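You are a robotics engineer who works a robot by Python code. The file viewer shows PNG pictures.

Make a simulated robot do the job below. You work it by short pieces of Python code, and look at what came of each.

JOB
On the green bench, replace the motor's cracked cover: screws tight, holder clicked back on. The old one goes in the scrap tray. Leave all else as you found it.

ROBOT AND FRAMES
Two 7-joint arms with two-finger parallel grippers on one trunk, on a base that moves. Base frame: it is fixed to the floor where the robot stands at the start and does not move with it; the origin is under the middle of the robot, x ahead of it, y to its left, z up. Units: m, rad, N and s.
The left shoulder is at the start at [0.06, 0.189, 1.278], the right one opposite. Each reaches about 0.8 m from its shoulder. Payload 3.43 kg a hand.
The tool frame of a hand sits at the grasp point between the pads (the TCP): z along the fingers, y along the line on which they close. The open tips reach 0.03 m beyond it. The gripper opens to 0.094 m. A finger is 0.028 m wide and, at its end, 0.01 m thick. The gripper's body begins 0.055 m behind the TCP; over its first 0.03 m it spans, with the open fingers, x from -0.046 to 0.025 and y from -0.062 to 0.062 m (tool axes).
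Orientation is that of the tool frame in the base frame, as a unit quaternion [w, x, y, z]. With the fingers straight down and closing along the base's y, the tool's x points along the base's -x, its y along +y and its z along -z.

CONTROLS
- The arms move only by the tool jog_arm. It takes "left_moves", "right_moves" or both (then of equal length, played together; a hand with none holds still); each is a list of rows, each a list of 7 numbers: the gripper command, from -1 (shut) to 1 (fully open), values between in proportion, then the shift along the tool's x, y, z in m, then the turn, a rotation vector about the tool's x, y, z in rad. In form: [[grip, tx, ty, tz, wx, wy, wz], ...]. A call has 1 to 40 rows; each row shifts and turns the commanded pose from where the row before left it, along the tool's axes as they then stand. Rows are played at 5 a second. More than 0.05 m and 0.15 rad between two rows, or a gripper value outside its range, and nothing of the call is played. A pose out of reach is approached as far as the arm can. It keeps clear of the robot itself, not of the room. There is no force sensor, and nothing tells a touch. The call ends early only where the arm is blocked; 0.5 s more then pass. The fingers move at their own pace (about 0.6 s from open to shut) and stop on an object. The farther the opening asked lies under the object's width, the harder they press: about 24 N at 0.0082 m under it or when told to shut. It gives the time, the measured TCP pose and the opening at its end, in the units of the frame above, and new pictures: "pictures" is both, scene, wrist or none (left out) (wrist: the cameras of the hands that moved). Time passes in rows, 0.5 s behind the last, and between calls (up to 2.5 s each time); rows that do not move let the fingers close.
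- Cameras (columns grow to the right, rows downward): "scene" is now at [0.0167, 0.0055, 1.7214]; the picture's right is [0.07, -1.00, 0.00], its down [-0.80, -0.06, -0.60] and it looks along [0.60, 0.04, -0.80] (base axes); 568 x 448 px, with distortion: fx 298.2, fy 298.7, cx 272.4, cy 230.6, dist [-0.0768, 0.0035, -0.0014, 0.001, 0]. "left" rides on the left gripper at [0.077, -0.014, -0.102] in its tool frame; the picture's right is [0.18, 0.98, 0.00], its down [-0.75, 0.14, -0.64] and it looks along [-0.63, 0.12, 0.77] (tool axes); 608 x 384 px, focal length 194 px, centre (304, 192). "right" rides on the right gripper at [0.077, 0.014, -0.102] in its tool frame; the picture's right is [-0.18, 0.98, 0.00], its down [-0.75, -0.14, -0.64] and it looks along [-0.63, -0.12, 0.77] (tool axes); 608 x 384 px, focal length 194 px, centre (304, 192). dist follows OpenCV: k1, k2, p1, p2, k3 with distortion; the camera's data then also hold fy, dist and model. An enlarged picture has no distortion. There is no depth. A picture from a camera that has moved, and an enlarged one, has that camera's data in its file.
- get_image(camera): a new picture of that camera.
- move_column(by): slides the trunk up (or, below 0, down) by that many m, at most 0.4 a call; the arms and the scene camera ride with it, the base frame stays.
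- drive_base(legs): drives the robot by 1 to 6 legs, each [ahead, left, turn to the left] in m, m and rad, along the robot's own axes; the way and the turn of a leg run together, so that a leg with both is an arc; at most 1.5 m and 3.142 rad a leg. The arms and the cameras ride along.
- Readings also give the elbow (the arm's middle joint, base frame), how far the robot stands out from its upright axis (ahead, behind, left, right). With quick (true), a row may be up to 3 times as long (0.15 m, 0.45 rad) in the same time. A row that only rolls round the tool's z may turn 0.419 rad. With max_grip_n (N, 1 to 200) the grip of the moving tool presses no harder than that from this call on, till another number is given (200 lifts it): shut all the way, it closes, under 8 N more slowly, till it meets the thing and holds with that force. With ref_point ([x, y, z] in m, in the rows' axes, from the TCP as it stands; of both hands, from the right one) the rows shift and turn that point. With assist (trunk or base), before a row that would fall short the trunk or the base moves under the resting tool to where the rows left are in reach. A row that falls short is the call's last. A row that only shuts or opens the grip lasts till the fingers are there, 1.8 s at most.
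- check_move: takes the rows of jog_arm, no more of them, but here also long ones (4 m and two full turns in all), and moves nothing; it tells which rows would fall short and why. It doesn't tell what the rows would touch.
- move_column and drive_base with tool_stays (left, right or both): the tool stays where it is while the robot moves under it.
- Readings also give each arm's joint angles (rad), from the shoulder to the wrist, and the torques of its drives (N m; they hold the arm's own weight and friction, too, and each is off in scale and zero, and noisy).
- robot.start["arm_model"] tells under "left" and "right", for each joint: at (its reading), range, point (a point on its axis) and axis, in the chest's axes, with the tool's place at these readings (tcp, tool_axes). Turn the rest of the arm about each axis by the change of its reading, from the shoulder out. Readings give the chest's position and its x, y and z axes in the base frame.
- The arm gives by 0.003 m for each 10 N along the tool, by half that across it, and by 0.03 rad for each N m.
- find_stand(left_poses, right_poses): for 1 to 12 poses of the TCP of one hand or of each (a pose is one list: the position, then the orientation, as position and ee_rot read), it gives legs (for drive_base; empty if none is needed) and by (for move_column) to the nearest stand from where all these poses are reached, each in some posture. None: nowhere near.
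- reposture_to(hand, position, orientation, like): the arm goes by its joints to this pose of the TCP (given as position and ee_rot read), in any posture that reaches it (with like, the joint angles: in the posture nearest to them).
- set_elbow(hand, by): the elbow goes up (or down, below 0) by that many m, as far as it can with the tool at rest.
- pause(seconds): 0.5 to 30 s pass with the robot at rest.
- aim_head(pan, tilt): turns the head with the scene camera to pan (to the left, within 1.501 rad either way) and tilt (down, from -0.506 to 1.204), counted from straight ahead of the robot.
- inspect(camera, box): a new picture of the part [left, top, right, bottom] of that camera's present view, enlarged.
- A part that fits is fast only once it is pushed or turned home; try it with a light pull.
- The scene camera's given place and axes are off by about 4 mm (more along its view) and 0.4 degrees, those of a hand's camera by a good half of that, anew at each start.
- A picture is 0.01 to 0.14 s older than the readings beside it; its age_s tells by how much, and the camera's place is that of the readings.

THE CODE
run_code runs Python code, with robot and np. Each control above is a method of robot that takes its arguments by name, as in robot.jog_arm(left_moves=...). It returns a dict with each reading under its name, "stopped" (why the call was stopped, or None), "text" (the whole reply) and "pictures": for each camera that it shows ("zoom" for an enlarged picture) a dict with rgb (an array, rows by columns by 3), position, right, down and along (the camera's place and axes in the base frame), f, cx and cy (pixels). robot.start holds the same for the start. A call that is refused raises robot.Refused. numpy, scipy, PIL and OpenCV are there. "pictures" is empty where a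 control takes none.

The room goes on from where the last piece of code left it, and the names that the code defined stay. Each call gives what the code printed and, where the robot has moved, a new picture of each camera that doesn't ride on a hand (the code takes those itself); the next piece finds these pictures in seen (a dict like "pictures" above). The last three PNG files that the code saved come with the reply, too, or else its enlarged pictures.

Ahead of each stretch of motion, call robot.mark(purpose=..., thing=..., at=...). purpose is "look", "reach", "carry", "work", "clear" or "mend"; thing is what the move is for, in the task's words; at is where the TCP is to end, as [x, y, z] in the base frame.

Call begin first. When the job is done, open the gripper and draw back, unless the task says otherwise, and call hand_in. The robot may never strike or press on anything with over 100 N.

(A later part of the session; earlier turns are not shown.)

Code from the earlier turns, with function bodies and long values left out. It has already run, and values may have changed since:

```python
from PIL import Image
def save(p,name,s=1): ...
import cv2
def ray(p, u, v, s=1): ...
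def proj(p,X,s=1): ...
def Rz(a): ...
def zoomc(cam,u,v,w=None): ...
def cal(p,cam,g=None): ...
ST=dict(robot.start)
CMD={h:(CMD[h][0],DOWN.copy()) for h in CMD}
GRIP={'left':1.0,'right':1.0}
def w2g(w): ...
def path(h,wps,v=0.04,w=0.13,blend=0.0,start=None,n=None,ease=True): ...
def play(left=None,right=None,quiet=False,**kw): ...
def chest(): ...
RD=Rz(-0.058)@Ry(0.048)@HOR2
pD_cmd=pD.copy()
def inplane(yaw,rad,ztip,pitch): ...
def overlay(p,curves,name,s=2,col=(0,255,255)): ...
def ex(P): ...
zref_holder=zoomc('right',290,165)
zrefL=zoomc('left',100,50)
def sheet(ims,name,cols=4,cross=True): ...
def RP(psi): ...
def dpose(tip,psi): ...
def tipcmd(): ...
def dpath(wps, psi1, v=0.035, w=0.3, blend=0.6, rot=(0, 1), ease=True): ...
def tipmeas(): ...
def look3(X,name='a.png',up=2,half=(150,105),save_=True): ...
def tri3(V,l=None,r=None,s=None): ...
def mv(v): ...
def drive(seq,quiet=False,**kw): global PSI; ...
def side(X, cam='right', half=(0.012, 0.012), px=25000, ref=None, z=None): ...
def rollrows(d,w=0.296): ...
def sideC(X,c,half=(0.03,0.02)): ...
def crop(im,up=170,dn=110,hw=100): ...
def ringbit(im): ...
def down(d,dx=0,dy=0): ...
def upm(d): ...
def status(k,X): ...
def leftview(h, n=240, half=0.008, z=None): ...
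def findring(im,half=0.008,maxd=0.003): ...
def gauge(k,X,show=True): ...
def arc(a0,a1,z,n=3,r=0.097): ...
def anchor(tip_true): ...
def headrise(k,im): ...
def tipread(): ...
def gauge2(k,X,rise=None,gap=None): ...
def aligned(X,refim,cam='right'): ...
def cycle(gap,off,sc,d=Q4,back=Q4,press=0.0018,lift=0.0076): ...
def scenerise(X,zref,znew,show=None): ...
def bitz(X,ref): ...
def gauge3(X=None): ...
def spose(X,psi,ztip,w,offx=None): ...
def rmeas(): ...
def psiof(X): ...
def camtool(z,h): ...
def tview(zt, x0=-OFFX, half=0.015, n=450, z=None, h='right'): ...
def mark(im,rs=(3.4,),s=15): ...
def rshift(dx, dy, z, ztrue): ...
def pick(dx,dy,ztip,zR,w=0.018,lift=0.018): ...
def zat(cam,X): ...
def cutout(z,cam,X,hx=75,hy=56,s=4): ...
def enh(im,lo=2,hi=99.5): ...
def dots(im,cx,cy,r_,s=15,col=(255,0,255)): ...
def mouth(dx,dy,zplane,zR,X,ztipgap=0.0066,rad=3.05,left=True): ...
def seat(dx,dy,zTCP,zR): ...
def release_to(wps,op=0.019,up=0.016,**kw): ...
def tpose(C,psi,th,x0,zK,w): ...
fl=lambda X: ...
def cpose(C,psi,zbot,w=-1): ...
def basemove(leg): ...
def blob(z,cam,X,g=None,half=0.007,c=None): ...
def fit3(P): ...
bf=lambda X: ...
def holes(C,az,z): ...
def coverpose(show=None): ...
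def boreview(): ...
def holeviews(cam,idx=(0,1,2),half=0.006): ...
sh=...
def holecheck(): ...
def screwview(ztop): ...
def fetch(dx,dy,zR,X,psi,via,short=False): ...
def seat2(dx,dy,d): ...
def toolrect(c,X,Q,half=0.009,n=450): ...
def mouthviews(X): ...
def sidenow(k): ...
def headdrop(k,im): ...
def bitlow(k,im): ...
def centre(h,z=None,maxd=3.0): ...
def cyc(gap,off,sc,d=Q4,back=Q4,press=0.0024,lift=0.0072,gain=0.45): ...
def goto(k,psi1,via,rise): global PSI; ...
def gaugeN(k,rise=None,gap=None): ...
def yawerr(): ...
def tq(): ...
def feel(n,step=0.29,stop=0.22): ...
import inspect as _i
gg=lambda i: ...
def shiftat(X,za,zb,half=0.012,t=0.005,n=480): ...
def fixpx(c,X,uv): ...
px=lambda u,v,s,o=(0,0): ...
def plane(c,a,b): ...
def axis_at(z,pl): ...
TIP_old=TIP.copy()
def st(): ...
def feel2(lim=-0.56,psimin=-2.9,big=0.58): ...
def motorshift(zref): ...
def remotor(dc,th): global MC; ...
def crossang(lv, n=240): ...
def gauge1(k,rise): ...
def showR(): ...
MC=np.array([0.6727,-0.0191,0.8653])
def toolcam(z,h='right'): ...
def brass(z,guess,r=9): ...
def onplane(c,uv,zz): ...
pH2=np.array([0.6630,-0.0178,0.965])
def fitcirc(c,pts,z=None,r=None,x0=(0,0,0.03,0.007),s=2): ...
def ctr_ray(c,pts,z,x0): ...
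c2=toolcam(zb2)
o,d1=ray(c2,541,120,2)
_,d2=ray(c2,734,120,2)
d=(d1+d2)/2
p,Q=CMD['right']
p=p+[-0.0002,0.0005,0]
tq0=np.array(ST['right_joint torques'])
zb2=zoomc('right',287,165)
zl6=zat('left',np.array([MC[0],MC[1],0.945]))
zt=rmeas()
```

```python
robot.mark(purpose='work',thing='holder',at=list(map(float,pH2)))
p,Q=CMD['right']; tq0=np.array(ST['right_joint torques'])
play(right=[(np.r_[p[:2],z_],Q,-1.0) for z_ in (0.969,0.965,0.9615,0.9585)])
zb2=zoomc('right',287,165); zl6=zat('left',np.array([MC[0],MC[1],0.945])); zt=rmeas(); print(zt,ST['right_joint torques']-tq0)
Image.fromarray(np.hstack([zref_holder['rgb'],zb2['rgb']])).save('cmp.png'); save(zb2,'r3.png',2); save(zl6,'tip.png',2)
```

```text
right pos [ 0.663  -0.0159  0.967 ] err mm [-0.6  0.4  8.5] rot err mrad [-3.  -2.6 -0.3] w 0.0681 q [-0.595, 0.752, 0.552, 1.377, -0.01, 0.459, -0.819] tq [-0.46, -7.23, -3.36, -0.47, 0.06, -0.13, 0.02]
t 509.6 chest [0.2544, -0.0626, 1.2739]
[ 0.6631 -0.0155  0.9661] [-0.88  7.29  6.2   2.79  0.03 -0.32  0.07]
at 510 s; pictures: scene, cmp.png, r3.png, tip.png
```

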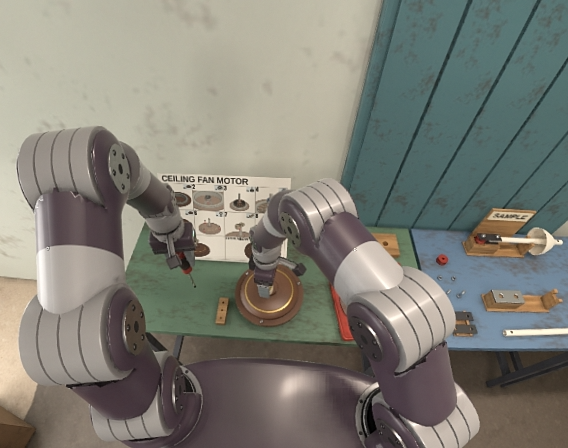

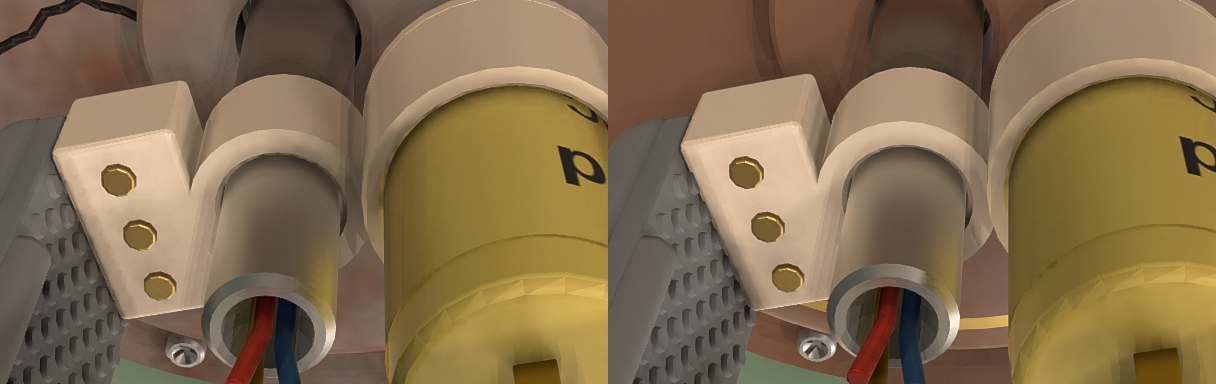

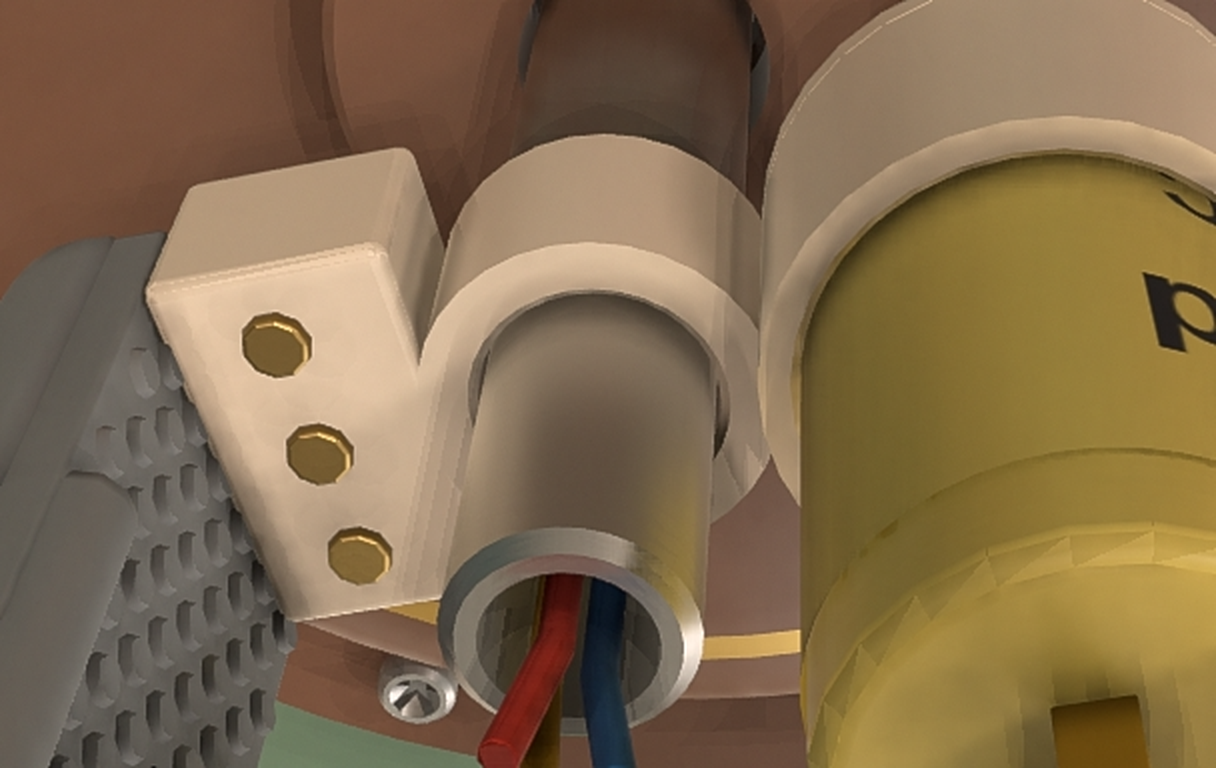

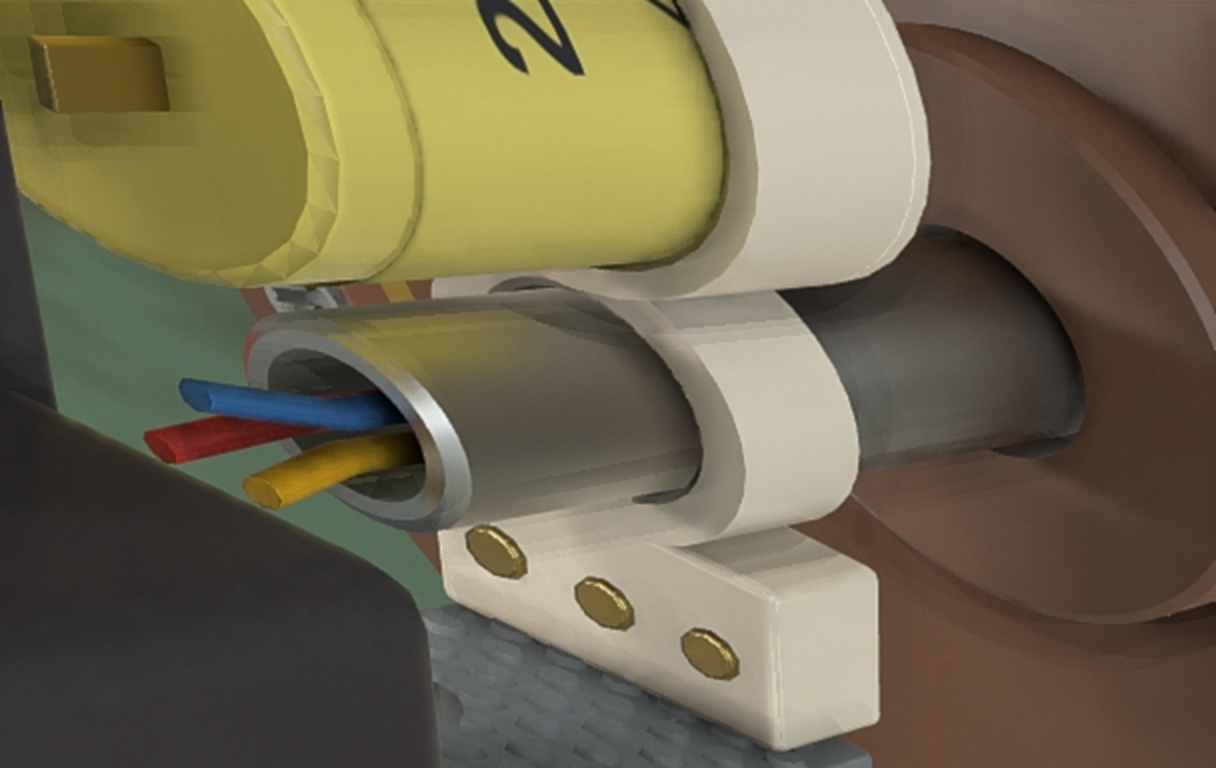

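```python
def ringgap(z):
    g=cv2.cvtColor(z['rgb'],cv2.COLOR_RGB2GRAY).astype(np.float32); g0=cv2.cvtColor(zb2['rgb'],cv2.COLOR_RGB2GRAY).astype(np.float32); out=[]
    for (a,b,c,d) in [(255,320,215,355),(150,300,110,200)]:
        T=g0[a:b,c:d]; m=cv2.matchTemplate(g[max(a-60,0):b+30,c-20:d+20],T,cv2.TM_CCOEFF_NORMED); i,j=np.unravel_index(np.argmax(m),m.shape); out.append((i-60,j-20,round(float(m.max()),2)))
    return out
p,Q=CMD['right']
play(right=[(np.r_[p[:2],z_],Q,-1.0) for z_ in (0.963,0.967,0.9695)])
zp=zoomc('right',287,165); print(rmeas(),ST['right_joint torques']-tq0,ringgap(zp)); save(zp,'r3.png',2)
```

```text
right pos [ 0.6637 -0.0155  0.9686] err mm [ 0.1  0.8 -0.9] rot err mrad [-2.6  3.  -0.3] w 0.0681 q [-0.593, 0.737, 0.555, 1.391, 0.002, 0.463, -0.829] tq [0.07, -14.94, -8.79, -2.48, 0.04, 0.23, -0.01]
t 511.1 chest [0.2557, -0.063, 1.2741]
[ 0.6636 -0.0159  0.9682] [-0.35 -0.42  0.77  0.78  0.01  0.04  0.04] [(np.int64(-14), np.int64(2), 0.97), (np.int64(0), np.int64(0), 1.0)]
at 511 s; pictures: scene, r3.png
```

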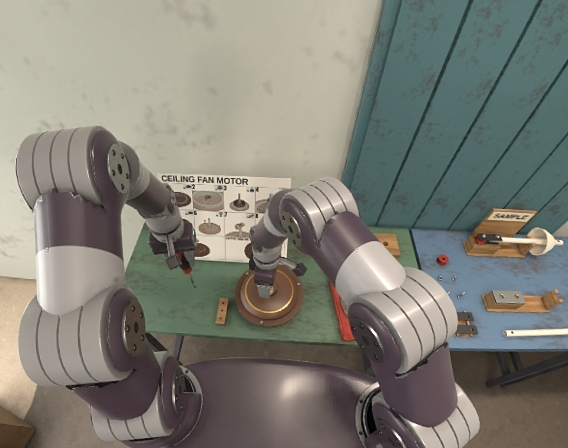

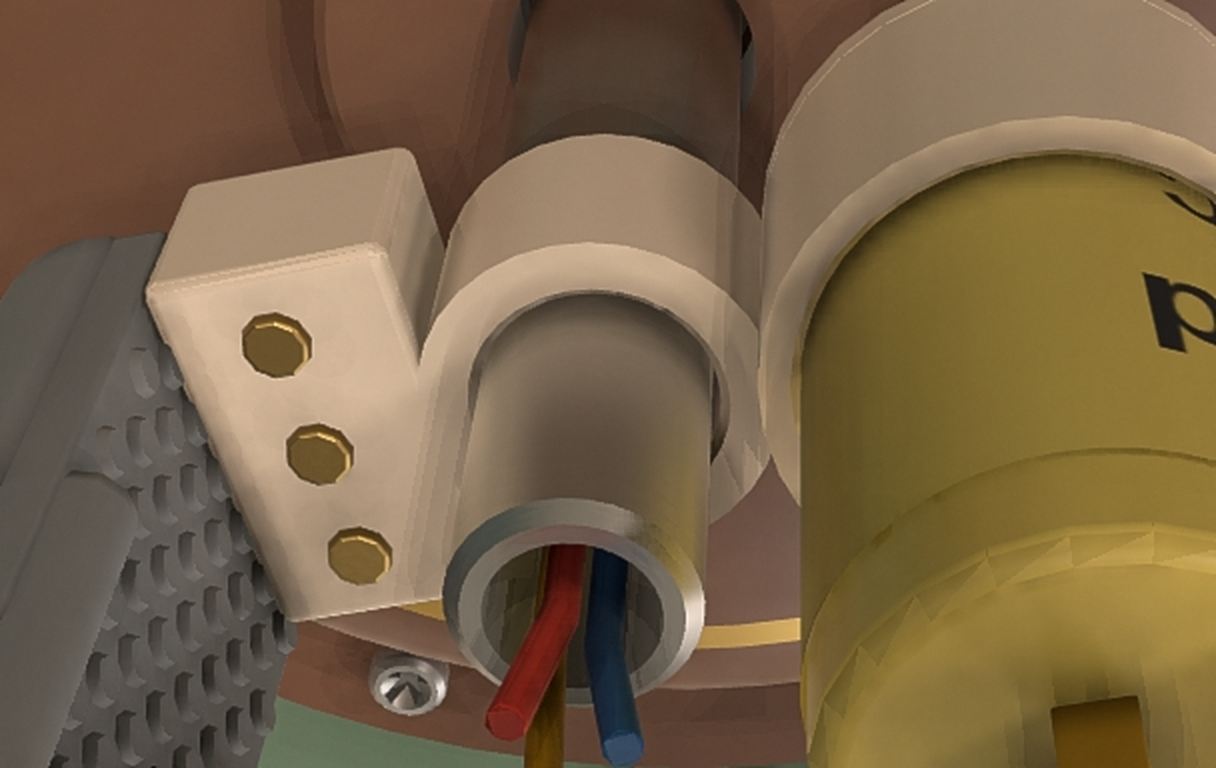

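```python
zpress1=zb2; zl_press1=zl6
robot.mark(purpose='work',thing='holder',at=list(map(float,pH2)))
p,Q=CMD['right']
play(right=[(np.r_[p[:2],z_],Q,-1.0) for z_ in (0.977,0.986,0.988,0.981,0.973,0.967,0.962,0.958,0.9545)])
zp=zoomc('right',287,165); zl7=zat('left',np.array([MC[0],MC[1],0.945])); print(rmeas(),ST['right_joint torques']-tq0,ringgap(zp))
Image.fromarray(np.vstack([np.hstack([zpress1['rgb'],zp['rgb']]),np.hstack([zl_press1['rgb'],zl7['rgb']])])).save('cmp.png')
```

```text
right pos [ 0.6643 -0.0154  0.9657] err mm [ 0.7  0.9 11.2] rot err mrad [-3.  -2.6 -0.3] w 0.0682 q [-0.592, 0.759, 0.552, 1.37, -0.005, 0.457, -0.826] tq [-0.1, -5.12, -1.81, -0.11, -0.14, -0.36, 0.04]
t 513.3 chest [0.254, -0.0621, 1.2741]
[ 0.6636 -0.0152  0.9644] [-0.52  9.4   7.75  3.15 -0.17 -0.55  0.09] [(np.int64(9), np.int64(-2), 0.98), (np.int64(6), np.int64(-2), 0.99)]
at 513 s; pictures: scene, cmp.png
```

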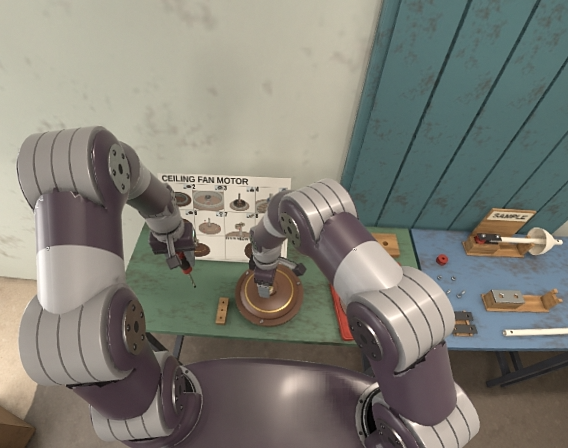

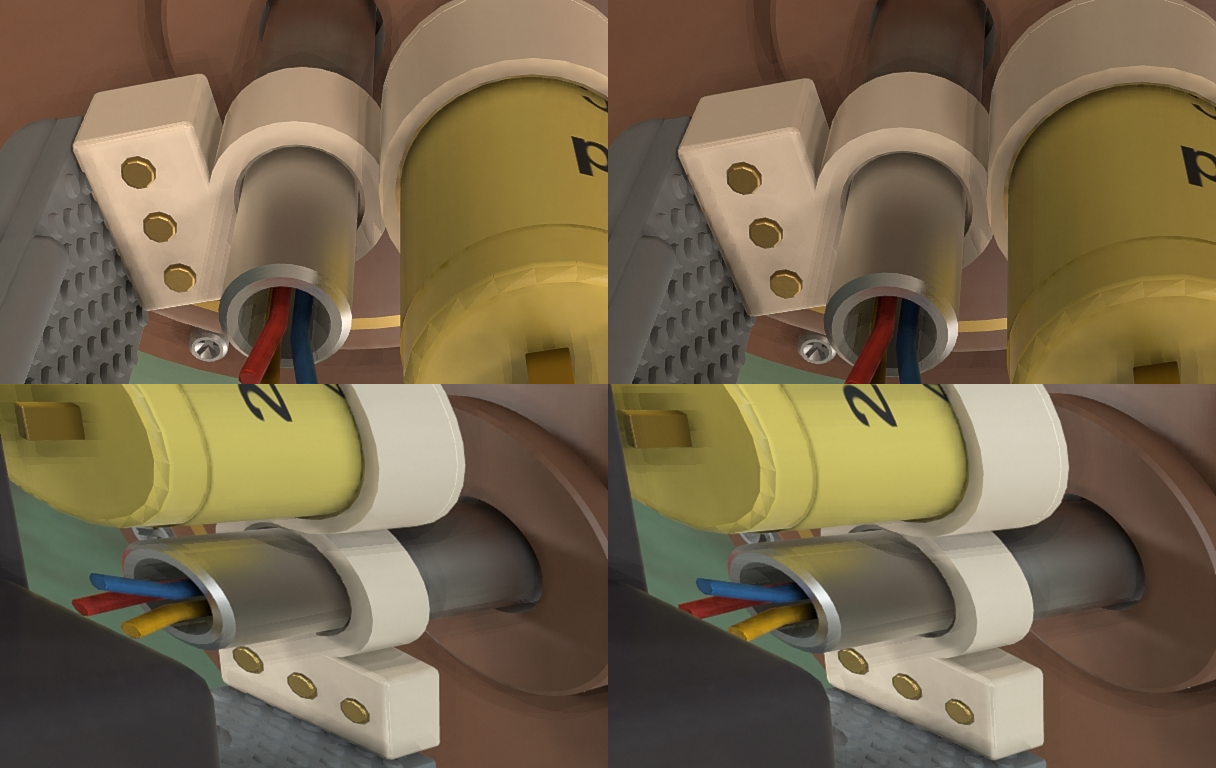

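```python
zpress2=zp; zl_press2=zl7
save(zrefL,'tip.png',2); save(zl7,'s3.png',2); save(zp,'r3.png',2); print(zrefL['position'],zl7['position'],zrefL['f'],zl7['f'])
```

```text
[0.5719 0.1743 1.1925] [0.5732 0.1672 1.189 ] 1156.1 1163.7
at 513 s; pictures: tip.png, s3.png, r3.png
```

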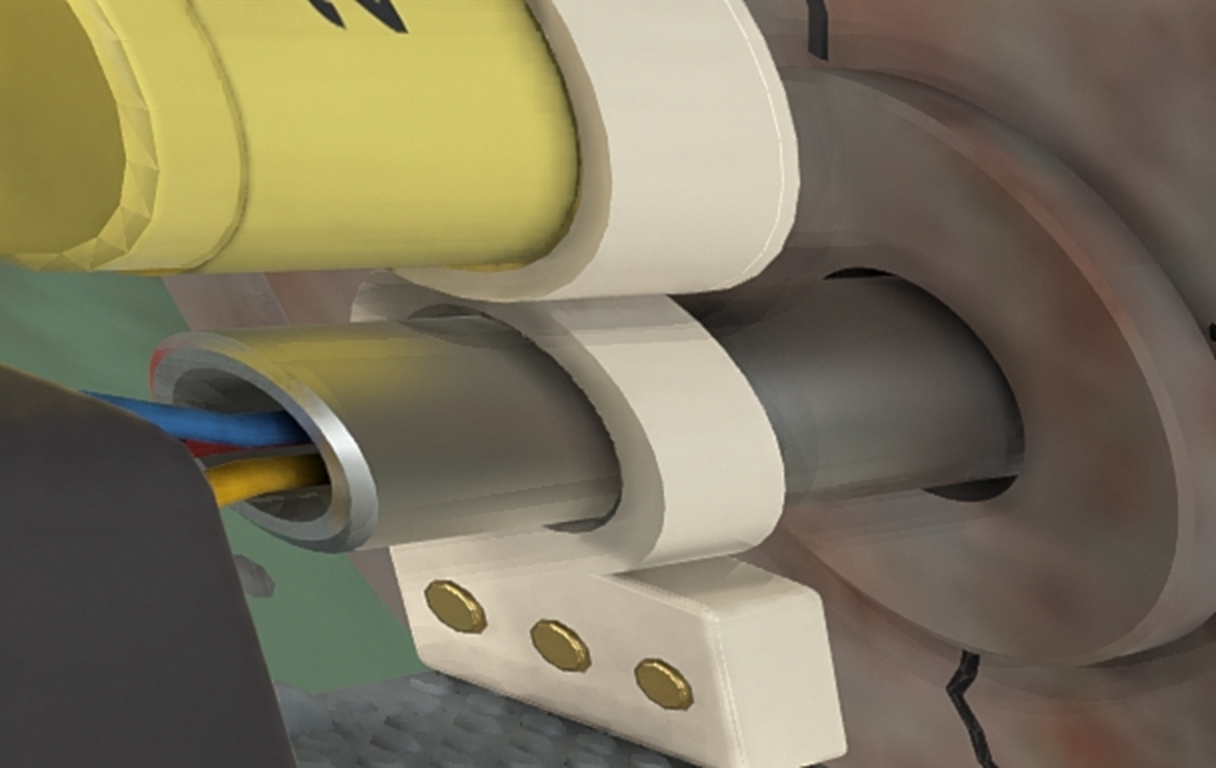

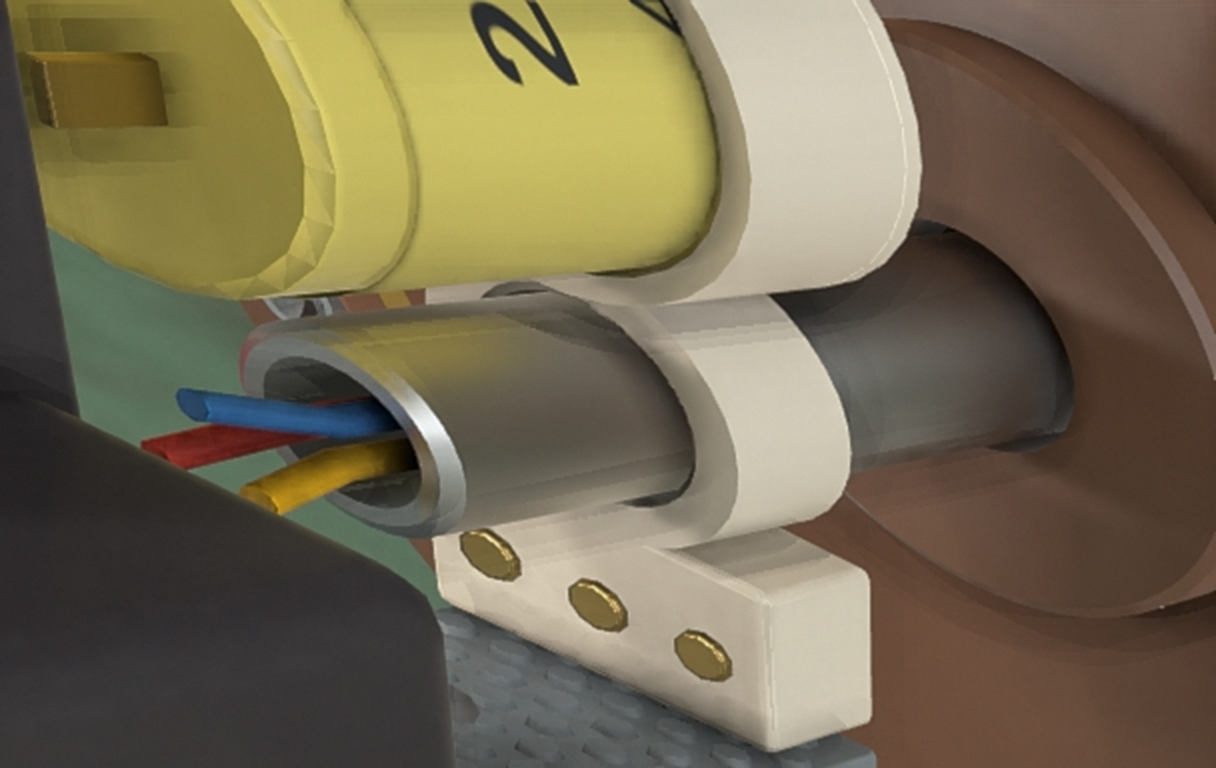

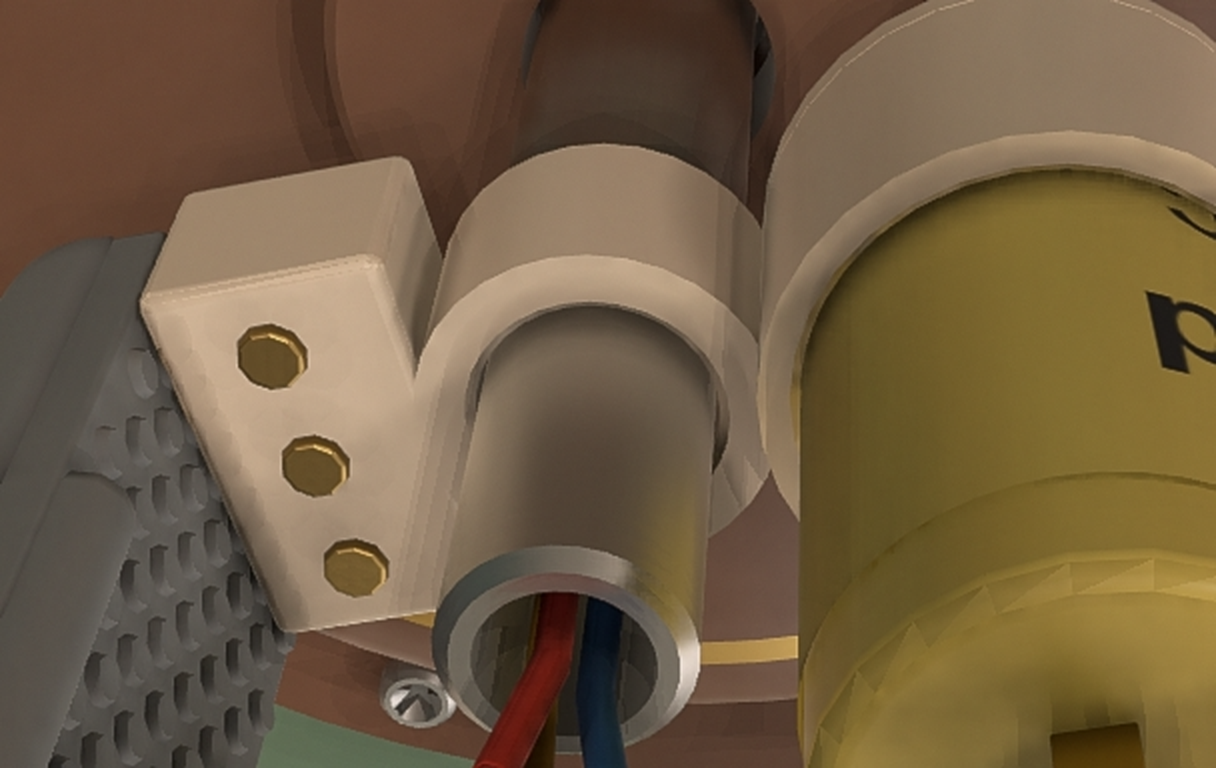

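```python
zb2=zpress2
p,Q=CMD['right']
play(right=[(np.r_[p[:2],z_],Q,-1.0) for z_ in (0.959,0.963,0.9652)])
zp=zoomc('right',287,165); print(rmeas(),ST['right_joint torques']-tq0,ringgap(zp)); zp0=zp
g_=ringgap(zp)
if g_[0][0]-g_[1][0]>-4:
    play(right=[(np.r_[p[:2],0.9667],Q,-1.0)])
    zp=zoomc('right',287,165); print(rmeas(),ST['right_joint torques']-tq0,ringgap(zp))
Image.fromarray(np.hstack([zp0['rgb'],zp['rgb']])).save('cmp.png')
```

```text
right pos [ 0.6642 -0.0157  0.9658] err mm [0.6 0.6 0.6] rot err mrad [-1.5 -1.3 -0.3] w 0.0681 q [-0.593, 0.747, 0.559, 1.382, -0.003, 0.452, -0.826] tq [0.14, -15.07, -8.7, -2.49, 0.08, 0.52, -0.06]
t 514.2 chest [0.2572, -0.0611, 1.273]
[ 0.6643 -0.0155  0.9652] [-0.28 -0.55  0.86  0.77  0.05  0.33 -0.01] [(np.int64(0), np.int64(1), 0.99), (np.int64(0), np.int64(-1), 0.98)]
right pos [ 0.6641 -0.0157  0.9658] err mm [ 0.5  0.6 -0.9] rot err mrad [-1.5 -1.3 -0.3] w 0.0681 q [-0.593, 0.745, 0.559, 1.384, -0.003, 0.449, -0.826] tq [-0.48, -16.07, -9.42, -2.4, -0.01, 0.68, 0.06]
t 514.6 chest [0.2576, -0.061, 1.2732]
[ 0.6642 -0.0155  0.9652] [-0.9  -1.55  0.14  0.86 -0.04  0.49  0.11] [(np.int64(0), np.int64(1), 0.99), (np.int64(0), np.int64(-1), 0.98)]
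at 515 s; pictures: scene, cmp.png
```

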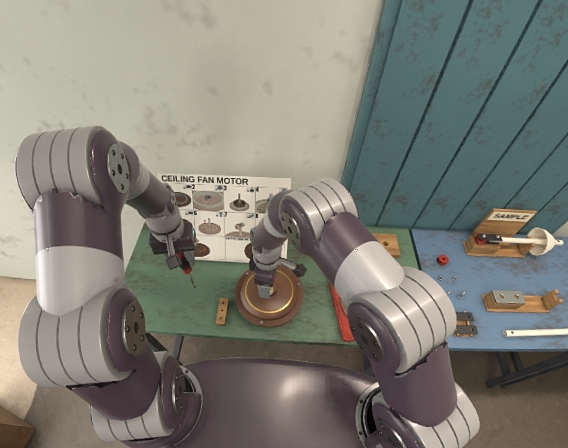

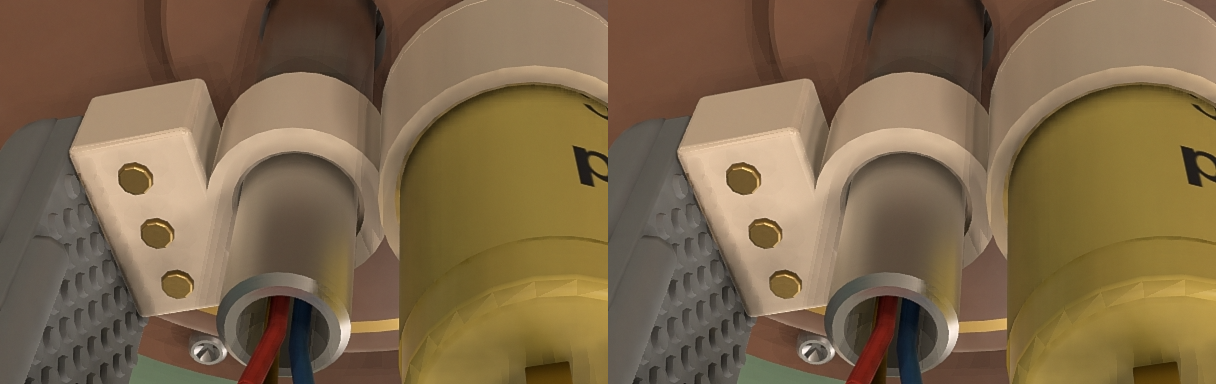

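```python
play(right=[(np.r_[p[:2],0.9678],Q,-1.0)])
zp=zoomc('right',287,165); print(rmeas(),ST['right_joint torques']-tq0,ringgap(zp))
Image.fromarray(np.hstack([zp0['rgb'],zp['rgb']])).save('cmp.png')
```

```text
right pos [ 0.6639 -0.0152  0.9659] err mm [ 0.3  1.1 -1.9] rot err mrad [-3.9  4.5 -0.3] w 0.0681 q [-0.593, 0.745, 0.553, 1.382, 0.002, 0.464, -0.833] tq [0.61, -14.56, -9.47, -3.28, -0.02, 0.22, -0.01]
t 515.2 chest [0.2569, -0.0611, 1.2733]
[ 0.6637 -0.0156  0.9669] [ 0.19 -0.04  0.09 -0.02 -0.05  0.03  0.04] [(np.int64(-15), np.int64(3), 0.97), (np.int64(0), np.int64(-1), 0.98)]
at 515 s; pictures: scene, cmp.png
```

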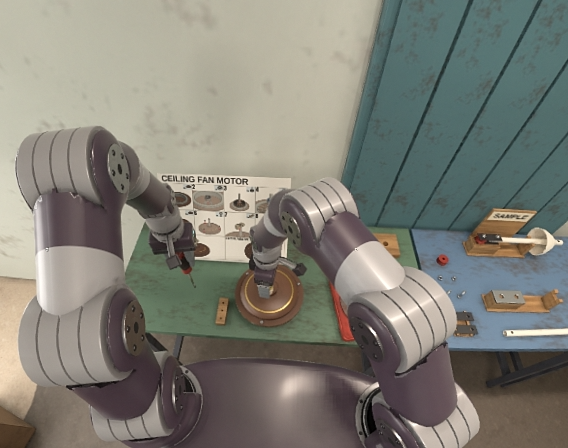

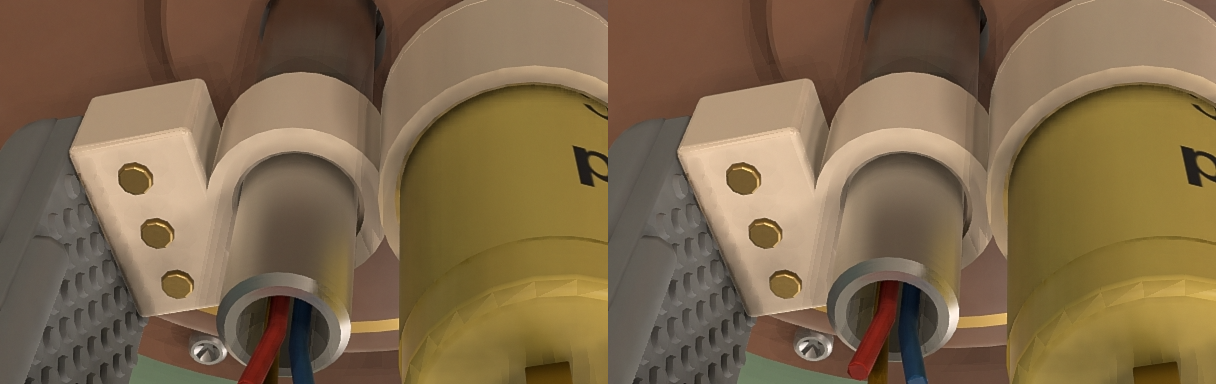

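```python
robot.mark(purpose='work',thing='holder',at=list(map(float,pH2)))
for z_ in (0.9690,0.9702):
    play(right=[(np.r_[p[:2],z_],Q,-1.0)],quiet=True)
    zp=zoomc('right',287,165); print(z_,rmeas(),(ST['right_joint torques']-tq0).round(2),ringgap(zp))
```

```text
0.969 [ 0.6648 -0.0162  0.9685] [-0.31 -0.58 -0.12  0.36 -0.11 -0.03  0.05] [(np.int64(-20), np.int64(7), 0.96), (np.int64(0), np.int64(-1), 0.98)]
0.9702 [ 0.6629 -0.0163  0.9692] [-0.64 -0.66  0.78  0.66 -0.15  0.01  0.07] [(np.int64(-25), np.int64(7), 0.96), (np.int64(0), np.int64(-1), 0.98)]
at 516 s; pictures: scene, 1056_zoom.png, 1059_zoom.png
```

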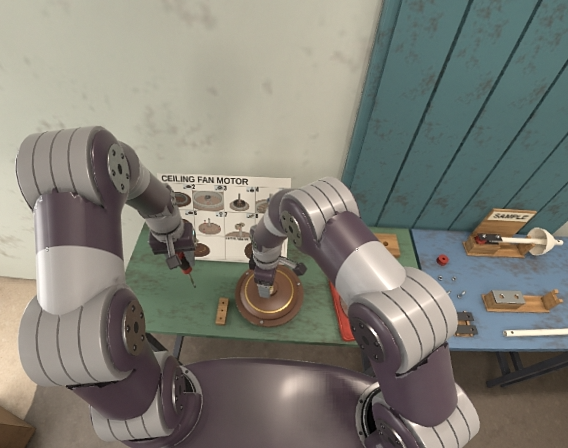

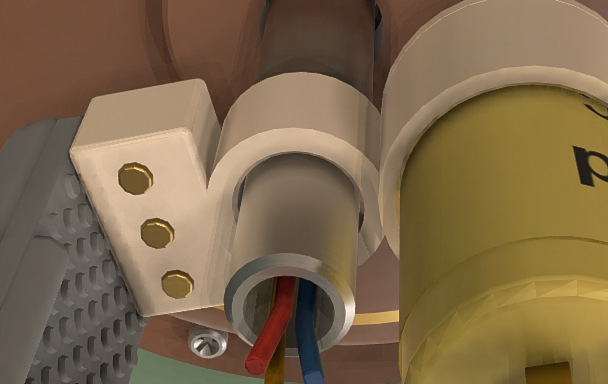

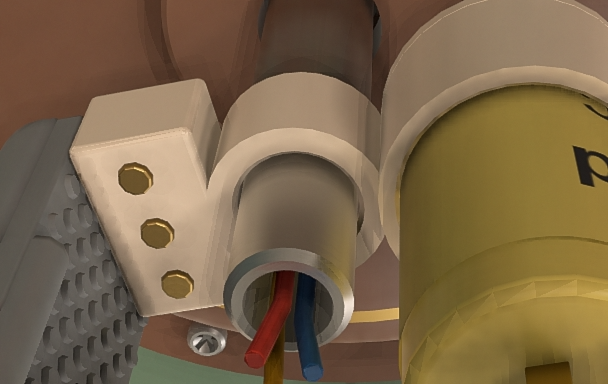

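```python
play(right=[(np.r_[p[:2],z_],Q,-1.0) for z_ in (0.978,0.986,0.988,0.981,0.973,0.967,0.962,0.958,0.9552)])
zp=zoomc('right',287,165); print(rmeas(),ST['right_joint torques']-tq0,ringgap(zp)); zpress3=zp
Image.fromarray(np.hstack([zpress2['rgb'],zp['rgb']])).save('cmp.png')
```

```text
right pos [ 0.6649 -0.0158  0.9642] err mm [1.3 0.5 9. ] rot err mrad [-1.7 -4.1 -0.3] w 0.0683 q [-0.593, 0.757, 0.555, 1.372, -0.009, 0.454, -0.822] tq [0.5, -3.96, -1.45, 0.0, 0.05, -0.17, -0.04]
t 518.5 chest [0.2542, -0.0627, 1.2734]
[ 0.6638 -0.0161  0.9642] [ 0.08 10.56  8.11  3.26  0.02 -0.36  0.01] [(np.int64(2), np.int64(0), 0.99), (np.int64(2), np.int64(-1), 0.98)]
at 518 s; pictures: scene, cmp.png
```

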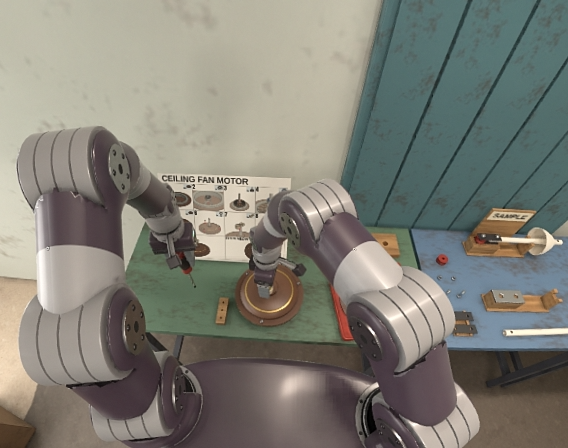

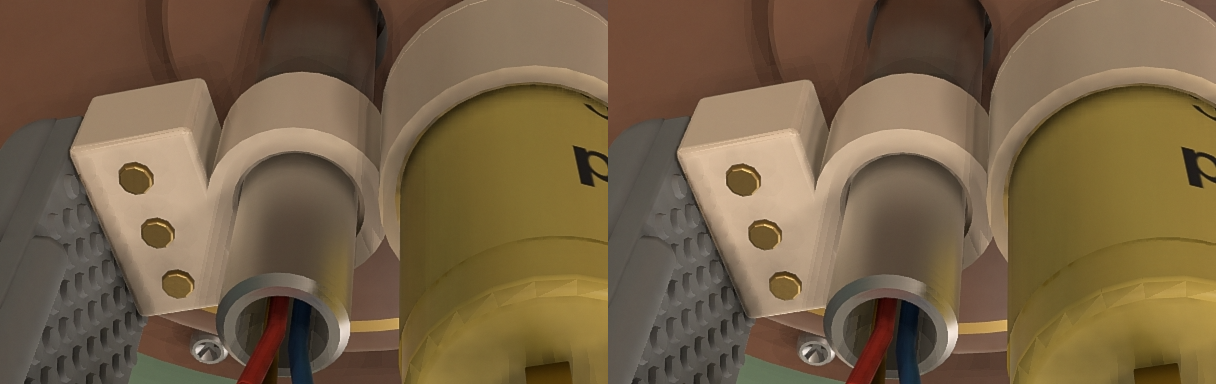

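```python
play(right=[(np.r_[p[:2],z_],Q,-1.0) for z_ in (0.959,0.963,0.9648,0.9655)])
zp=zoomc('right',287,165); print(rmeas(),ST['right_joint torques']-tq0,ringgap(zp))
Image.fromarray(np.hstack([zpress3['rgb'],zp['rgb']])).save('cmp.png')
```

```text
right pos [ 0.6648 -0.016   0.9643] err mm [ 1.2  0.3 -1.2] rot err mrad [-0.2 -2.8 -0.3] w 0.0677 q [-0.595, 0.745, 0.56, 1.384, -0.005, 0.449, -0.822] tq [-0.2, -15.95, -9.18, -2.4, 0.16, 0.72, -0.05]
t 519.8 chest [0.2566, -0.0617, 1.2745]
[ 0.6639 -0.016   0.9643] [-0.62 -1.43  0.38  0.86  0.13  0.53  0.  ] [(np.int64(2), np.int64(0), 0.99), (np.int64(2), np.int64(-1), 0.98)]
at 520 s; pictures: scene, cmp.png
```

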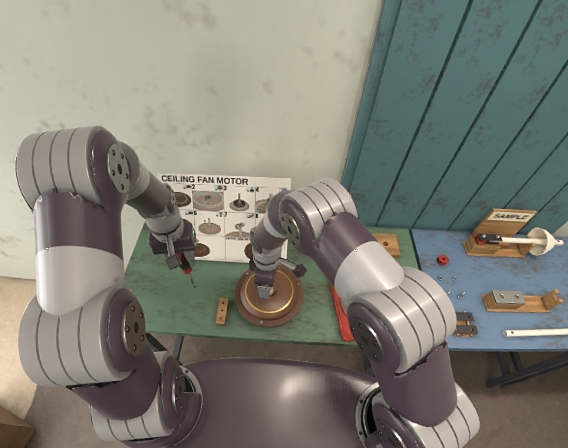

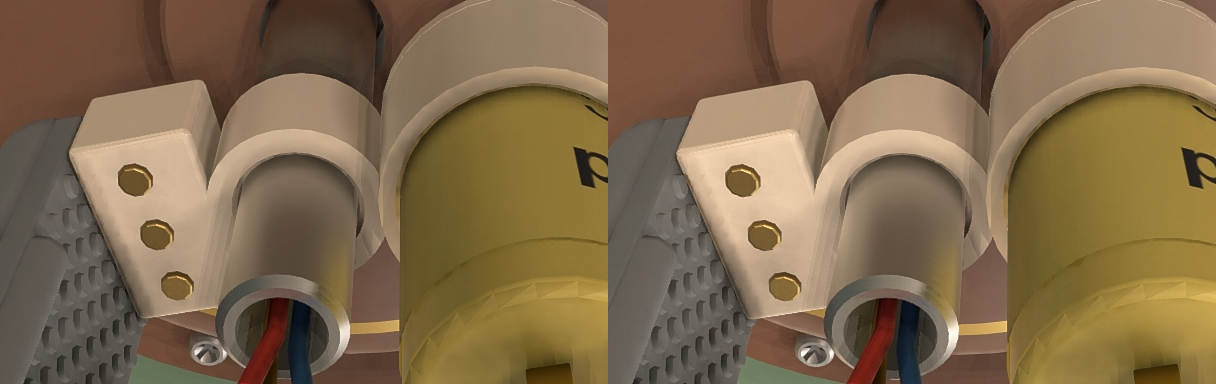

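```python
robot.mark(purpose='clear',thing='holder',at=[0.62,-0.16,1.08])
g0=w2g(0.090); pr=np.r_[p[:2],0.9637]; GRIP['right']=g0
PR=[(pr,Q,-1.0),(pr,Q,g0),(pr,Q,g0),(pr+[0,0,0.008],Q,g0)]+path('right',[(pr+[0,0,0.085],Q,None),(np.array([0.62,-0.16,1.08]),Rz(0.05)@Q,1.0)],v=0.034,w=0.1,blend=0.7,start=(pr+[0,0,0.008],Q))
print([x[0].round(3) for x in PR])
play(right=PR)
zl8=zat('left',np.array([MC[0],MC[1],0.945])); zs8=zat('scene',np.array([MC[0],MC[1],0.90]))
Image.fromarray(np.hstack([zl_press2['rgb'],zl8['rgb']])).save('cmp.png'); save(zs8,'s3.png',2)
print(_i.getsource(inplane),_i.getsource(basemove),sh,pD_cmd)
```

```text
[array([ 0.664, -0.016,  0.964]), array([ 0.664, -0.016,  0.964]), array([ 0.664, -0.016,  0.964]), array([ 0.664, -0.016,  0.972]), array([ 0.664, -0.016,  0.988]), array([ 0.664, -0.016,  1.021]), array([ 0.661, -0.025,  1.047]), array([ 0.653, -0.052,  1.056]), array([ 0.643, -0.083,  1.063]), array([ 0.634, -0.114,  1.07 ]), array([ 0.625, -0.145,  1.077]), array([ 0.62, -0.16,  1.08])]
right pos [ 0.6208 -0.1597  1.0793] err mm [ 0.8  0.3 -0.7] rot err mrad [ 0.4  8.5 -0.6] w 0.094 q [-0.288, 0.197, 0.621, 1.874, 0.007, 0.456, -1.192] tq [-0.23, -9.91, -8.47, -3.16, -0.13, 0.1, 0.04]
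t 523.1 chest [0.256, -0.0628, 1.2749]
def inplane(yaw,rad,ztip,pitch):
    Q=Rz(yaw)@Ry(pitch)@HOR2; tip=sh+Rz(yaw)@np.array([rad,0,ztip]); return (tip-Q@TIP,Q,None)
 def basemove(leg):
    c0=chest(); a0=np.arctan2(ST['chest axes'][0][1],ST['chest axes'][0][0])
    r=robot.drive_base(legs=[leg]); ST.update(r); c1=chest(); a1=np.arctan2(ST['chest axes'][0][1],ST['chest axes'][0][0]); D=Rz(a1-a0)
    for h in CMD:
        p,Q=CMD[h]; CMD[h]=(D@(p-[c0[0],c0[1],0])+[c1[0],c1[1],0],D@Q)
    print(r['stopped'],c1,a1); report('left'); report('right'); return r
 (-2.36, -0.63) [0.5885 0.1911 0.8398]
at 523 s; pictures: scene, cmp.png, s3.png
```

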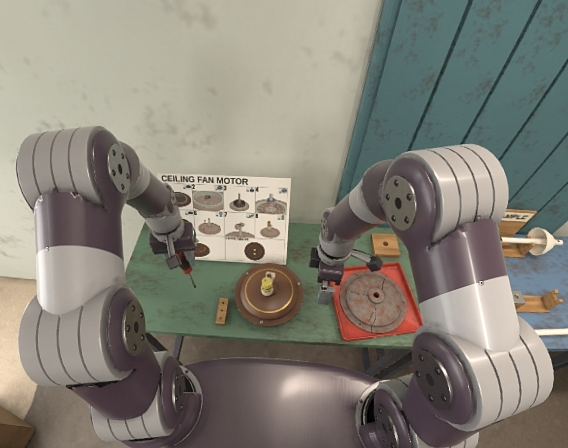

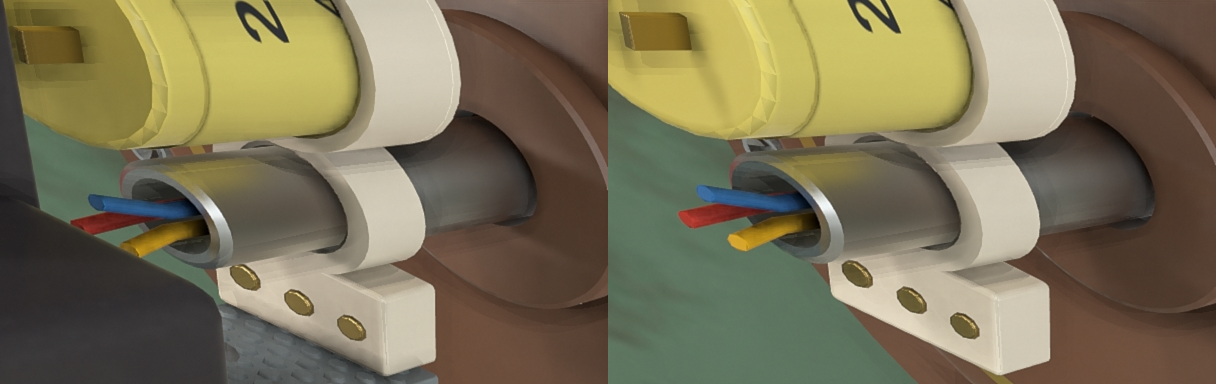

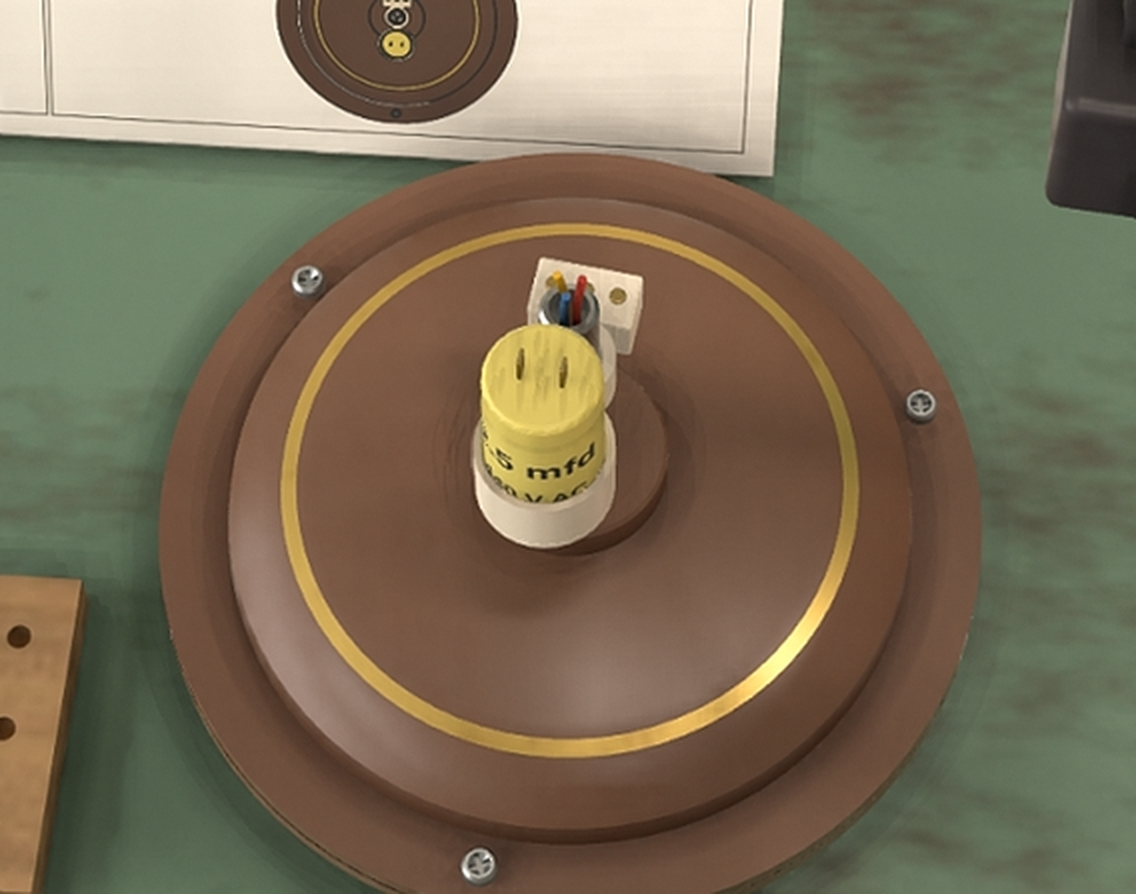

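```python
robot.mark(purpose='carry',thing='screwdriver',at=list(map(float,pD_cmd)))
r=basemove([-0.255,0.06,0.0])
sh=np.array([0.0595,0.189,0.0])+np.r_[chest()[:2],0]
print(sh,tipcmd(),ST['chest axes'])
zs9=zat('scene',np.array([0.65,0.19,0.83])); c=cal(zs9,'scene')
overlay(c,[np.array([pD_cmd+RD@[0,0,-0.05],pD_cmd+RD@TIP_old]),np.array([[0.5395,0.05,0.822],[0.5395,0.35,0.822]])],'s3.png')
for k,v in list(globals().items()):
    if isinstance(v,dict) and 'rgb' in v and 'position' in v and v['f']>400:
        H,W_=v['rgb'].shape[:2]; uv=proj(v,[pD_cmd,pD_cmd+[0.06,0,0]])
        if all(0<u<W_ and 0<w<H for u,w in uv): print(k,np.round(v['position'],3),round(v['f']))
```

```text
None [-0.0023  0.0007  1.2731] -0.001799998056003779
left pos [0.3904 0.2586 1.0875] err mm [ 1.4  0.4 -1.3] rot err mrad [ -2.2   1.8 -11.4] w 0.033 q [0.209, 0.227, 0.597, 1.801, 0.0, 0.515, -0.009] tq [-0.78, -14.77, -7.06, -3.24, -0.17, 0.19, -0.03]
right pos [ 0.3623 -0.0991  1.0784] err mm [ 0.9 -1.4 -1.6] rot err mrad [ 0.4  8.5 -0.1] w 0.094 q [-0.288, 0.199, 0.621, 1.873, 0.007, 0.457, -1.192] tq [0.22, -9.89, -8.7, -3.3, -0.07, 0.13, -0.03]
[0.0572 0.1897 0.    ] [0.3886 0.2582 0.916 ] [[1.0, -0.0018, -0.0014], [0.0018, 1.0, -0.0005], [0.0014, 0.0005, 1.0]]
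zs1 [0.017 0.006 1.721] 2328
zr1 [ 0.25  -0.111  1.258] 874
zb [ 0.638 -0.092  1.125] 490
zf1 [0.337 0.212 1.198] 745
za [0.337 0.212 1.198] 1064
zb_ [0.017 0.006 1.721] 2508
zc [ 0.25  -0.111  1.258] 1655
cza [0.338 0.21  1.198] 1064
czb [0.02  0.006 1.719] 2508
czc [ 0.251 -0.108  1.257] 1655
czl2 [0.338 0.21  1.198] 786
czr1 [ 0.251 -0.108  1.257] 874
z11 [0.363 0.185 0.929] 1156
c11 [0.362 0.182 0.93 ] 1156
z21 [0.411 0.189 0.769] 907
zs2 [0.017 0.006 1.721] 1778
c21 [0.41  0.187 0.77 ] 907
cs2 [0.02  0.005 1.72 ] 1778
zs3 [0.017 0.005 1.721] 1784
zs_new [0.017 0.005 1.721] 1768
z36 [0.315 0.232 1.192] 1156
c [0.016 0.005 1.717] 1788
z52 [ 0.65  -0.098  1.067] 490
z61 [ 0.603 -0.371  1.079] 907
c61 [ 0.599 -0.369  1.08 ] 907
zv [ 0.604 -0.372  1.08 ] 907
zr_ [ 0.687 -0.186  0.982] 490
zs9 [0.013 0.005 1.718] 1788
at 526 s; pictures: scene, s3.png
```

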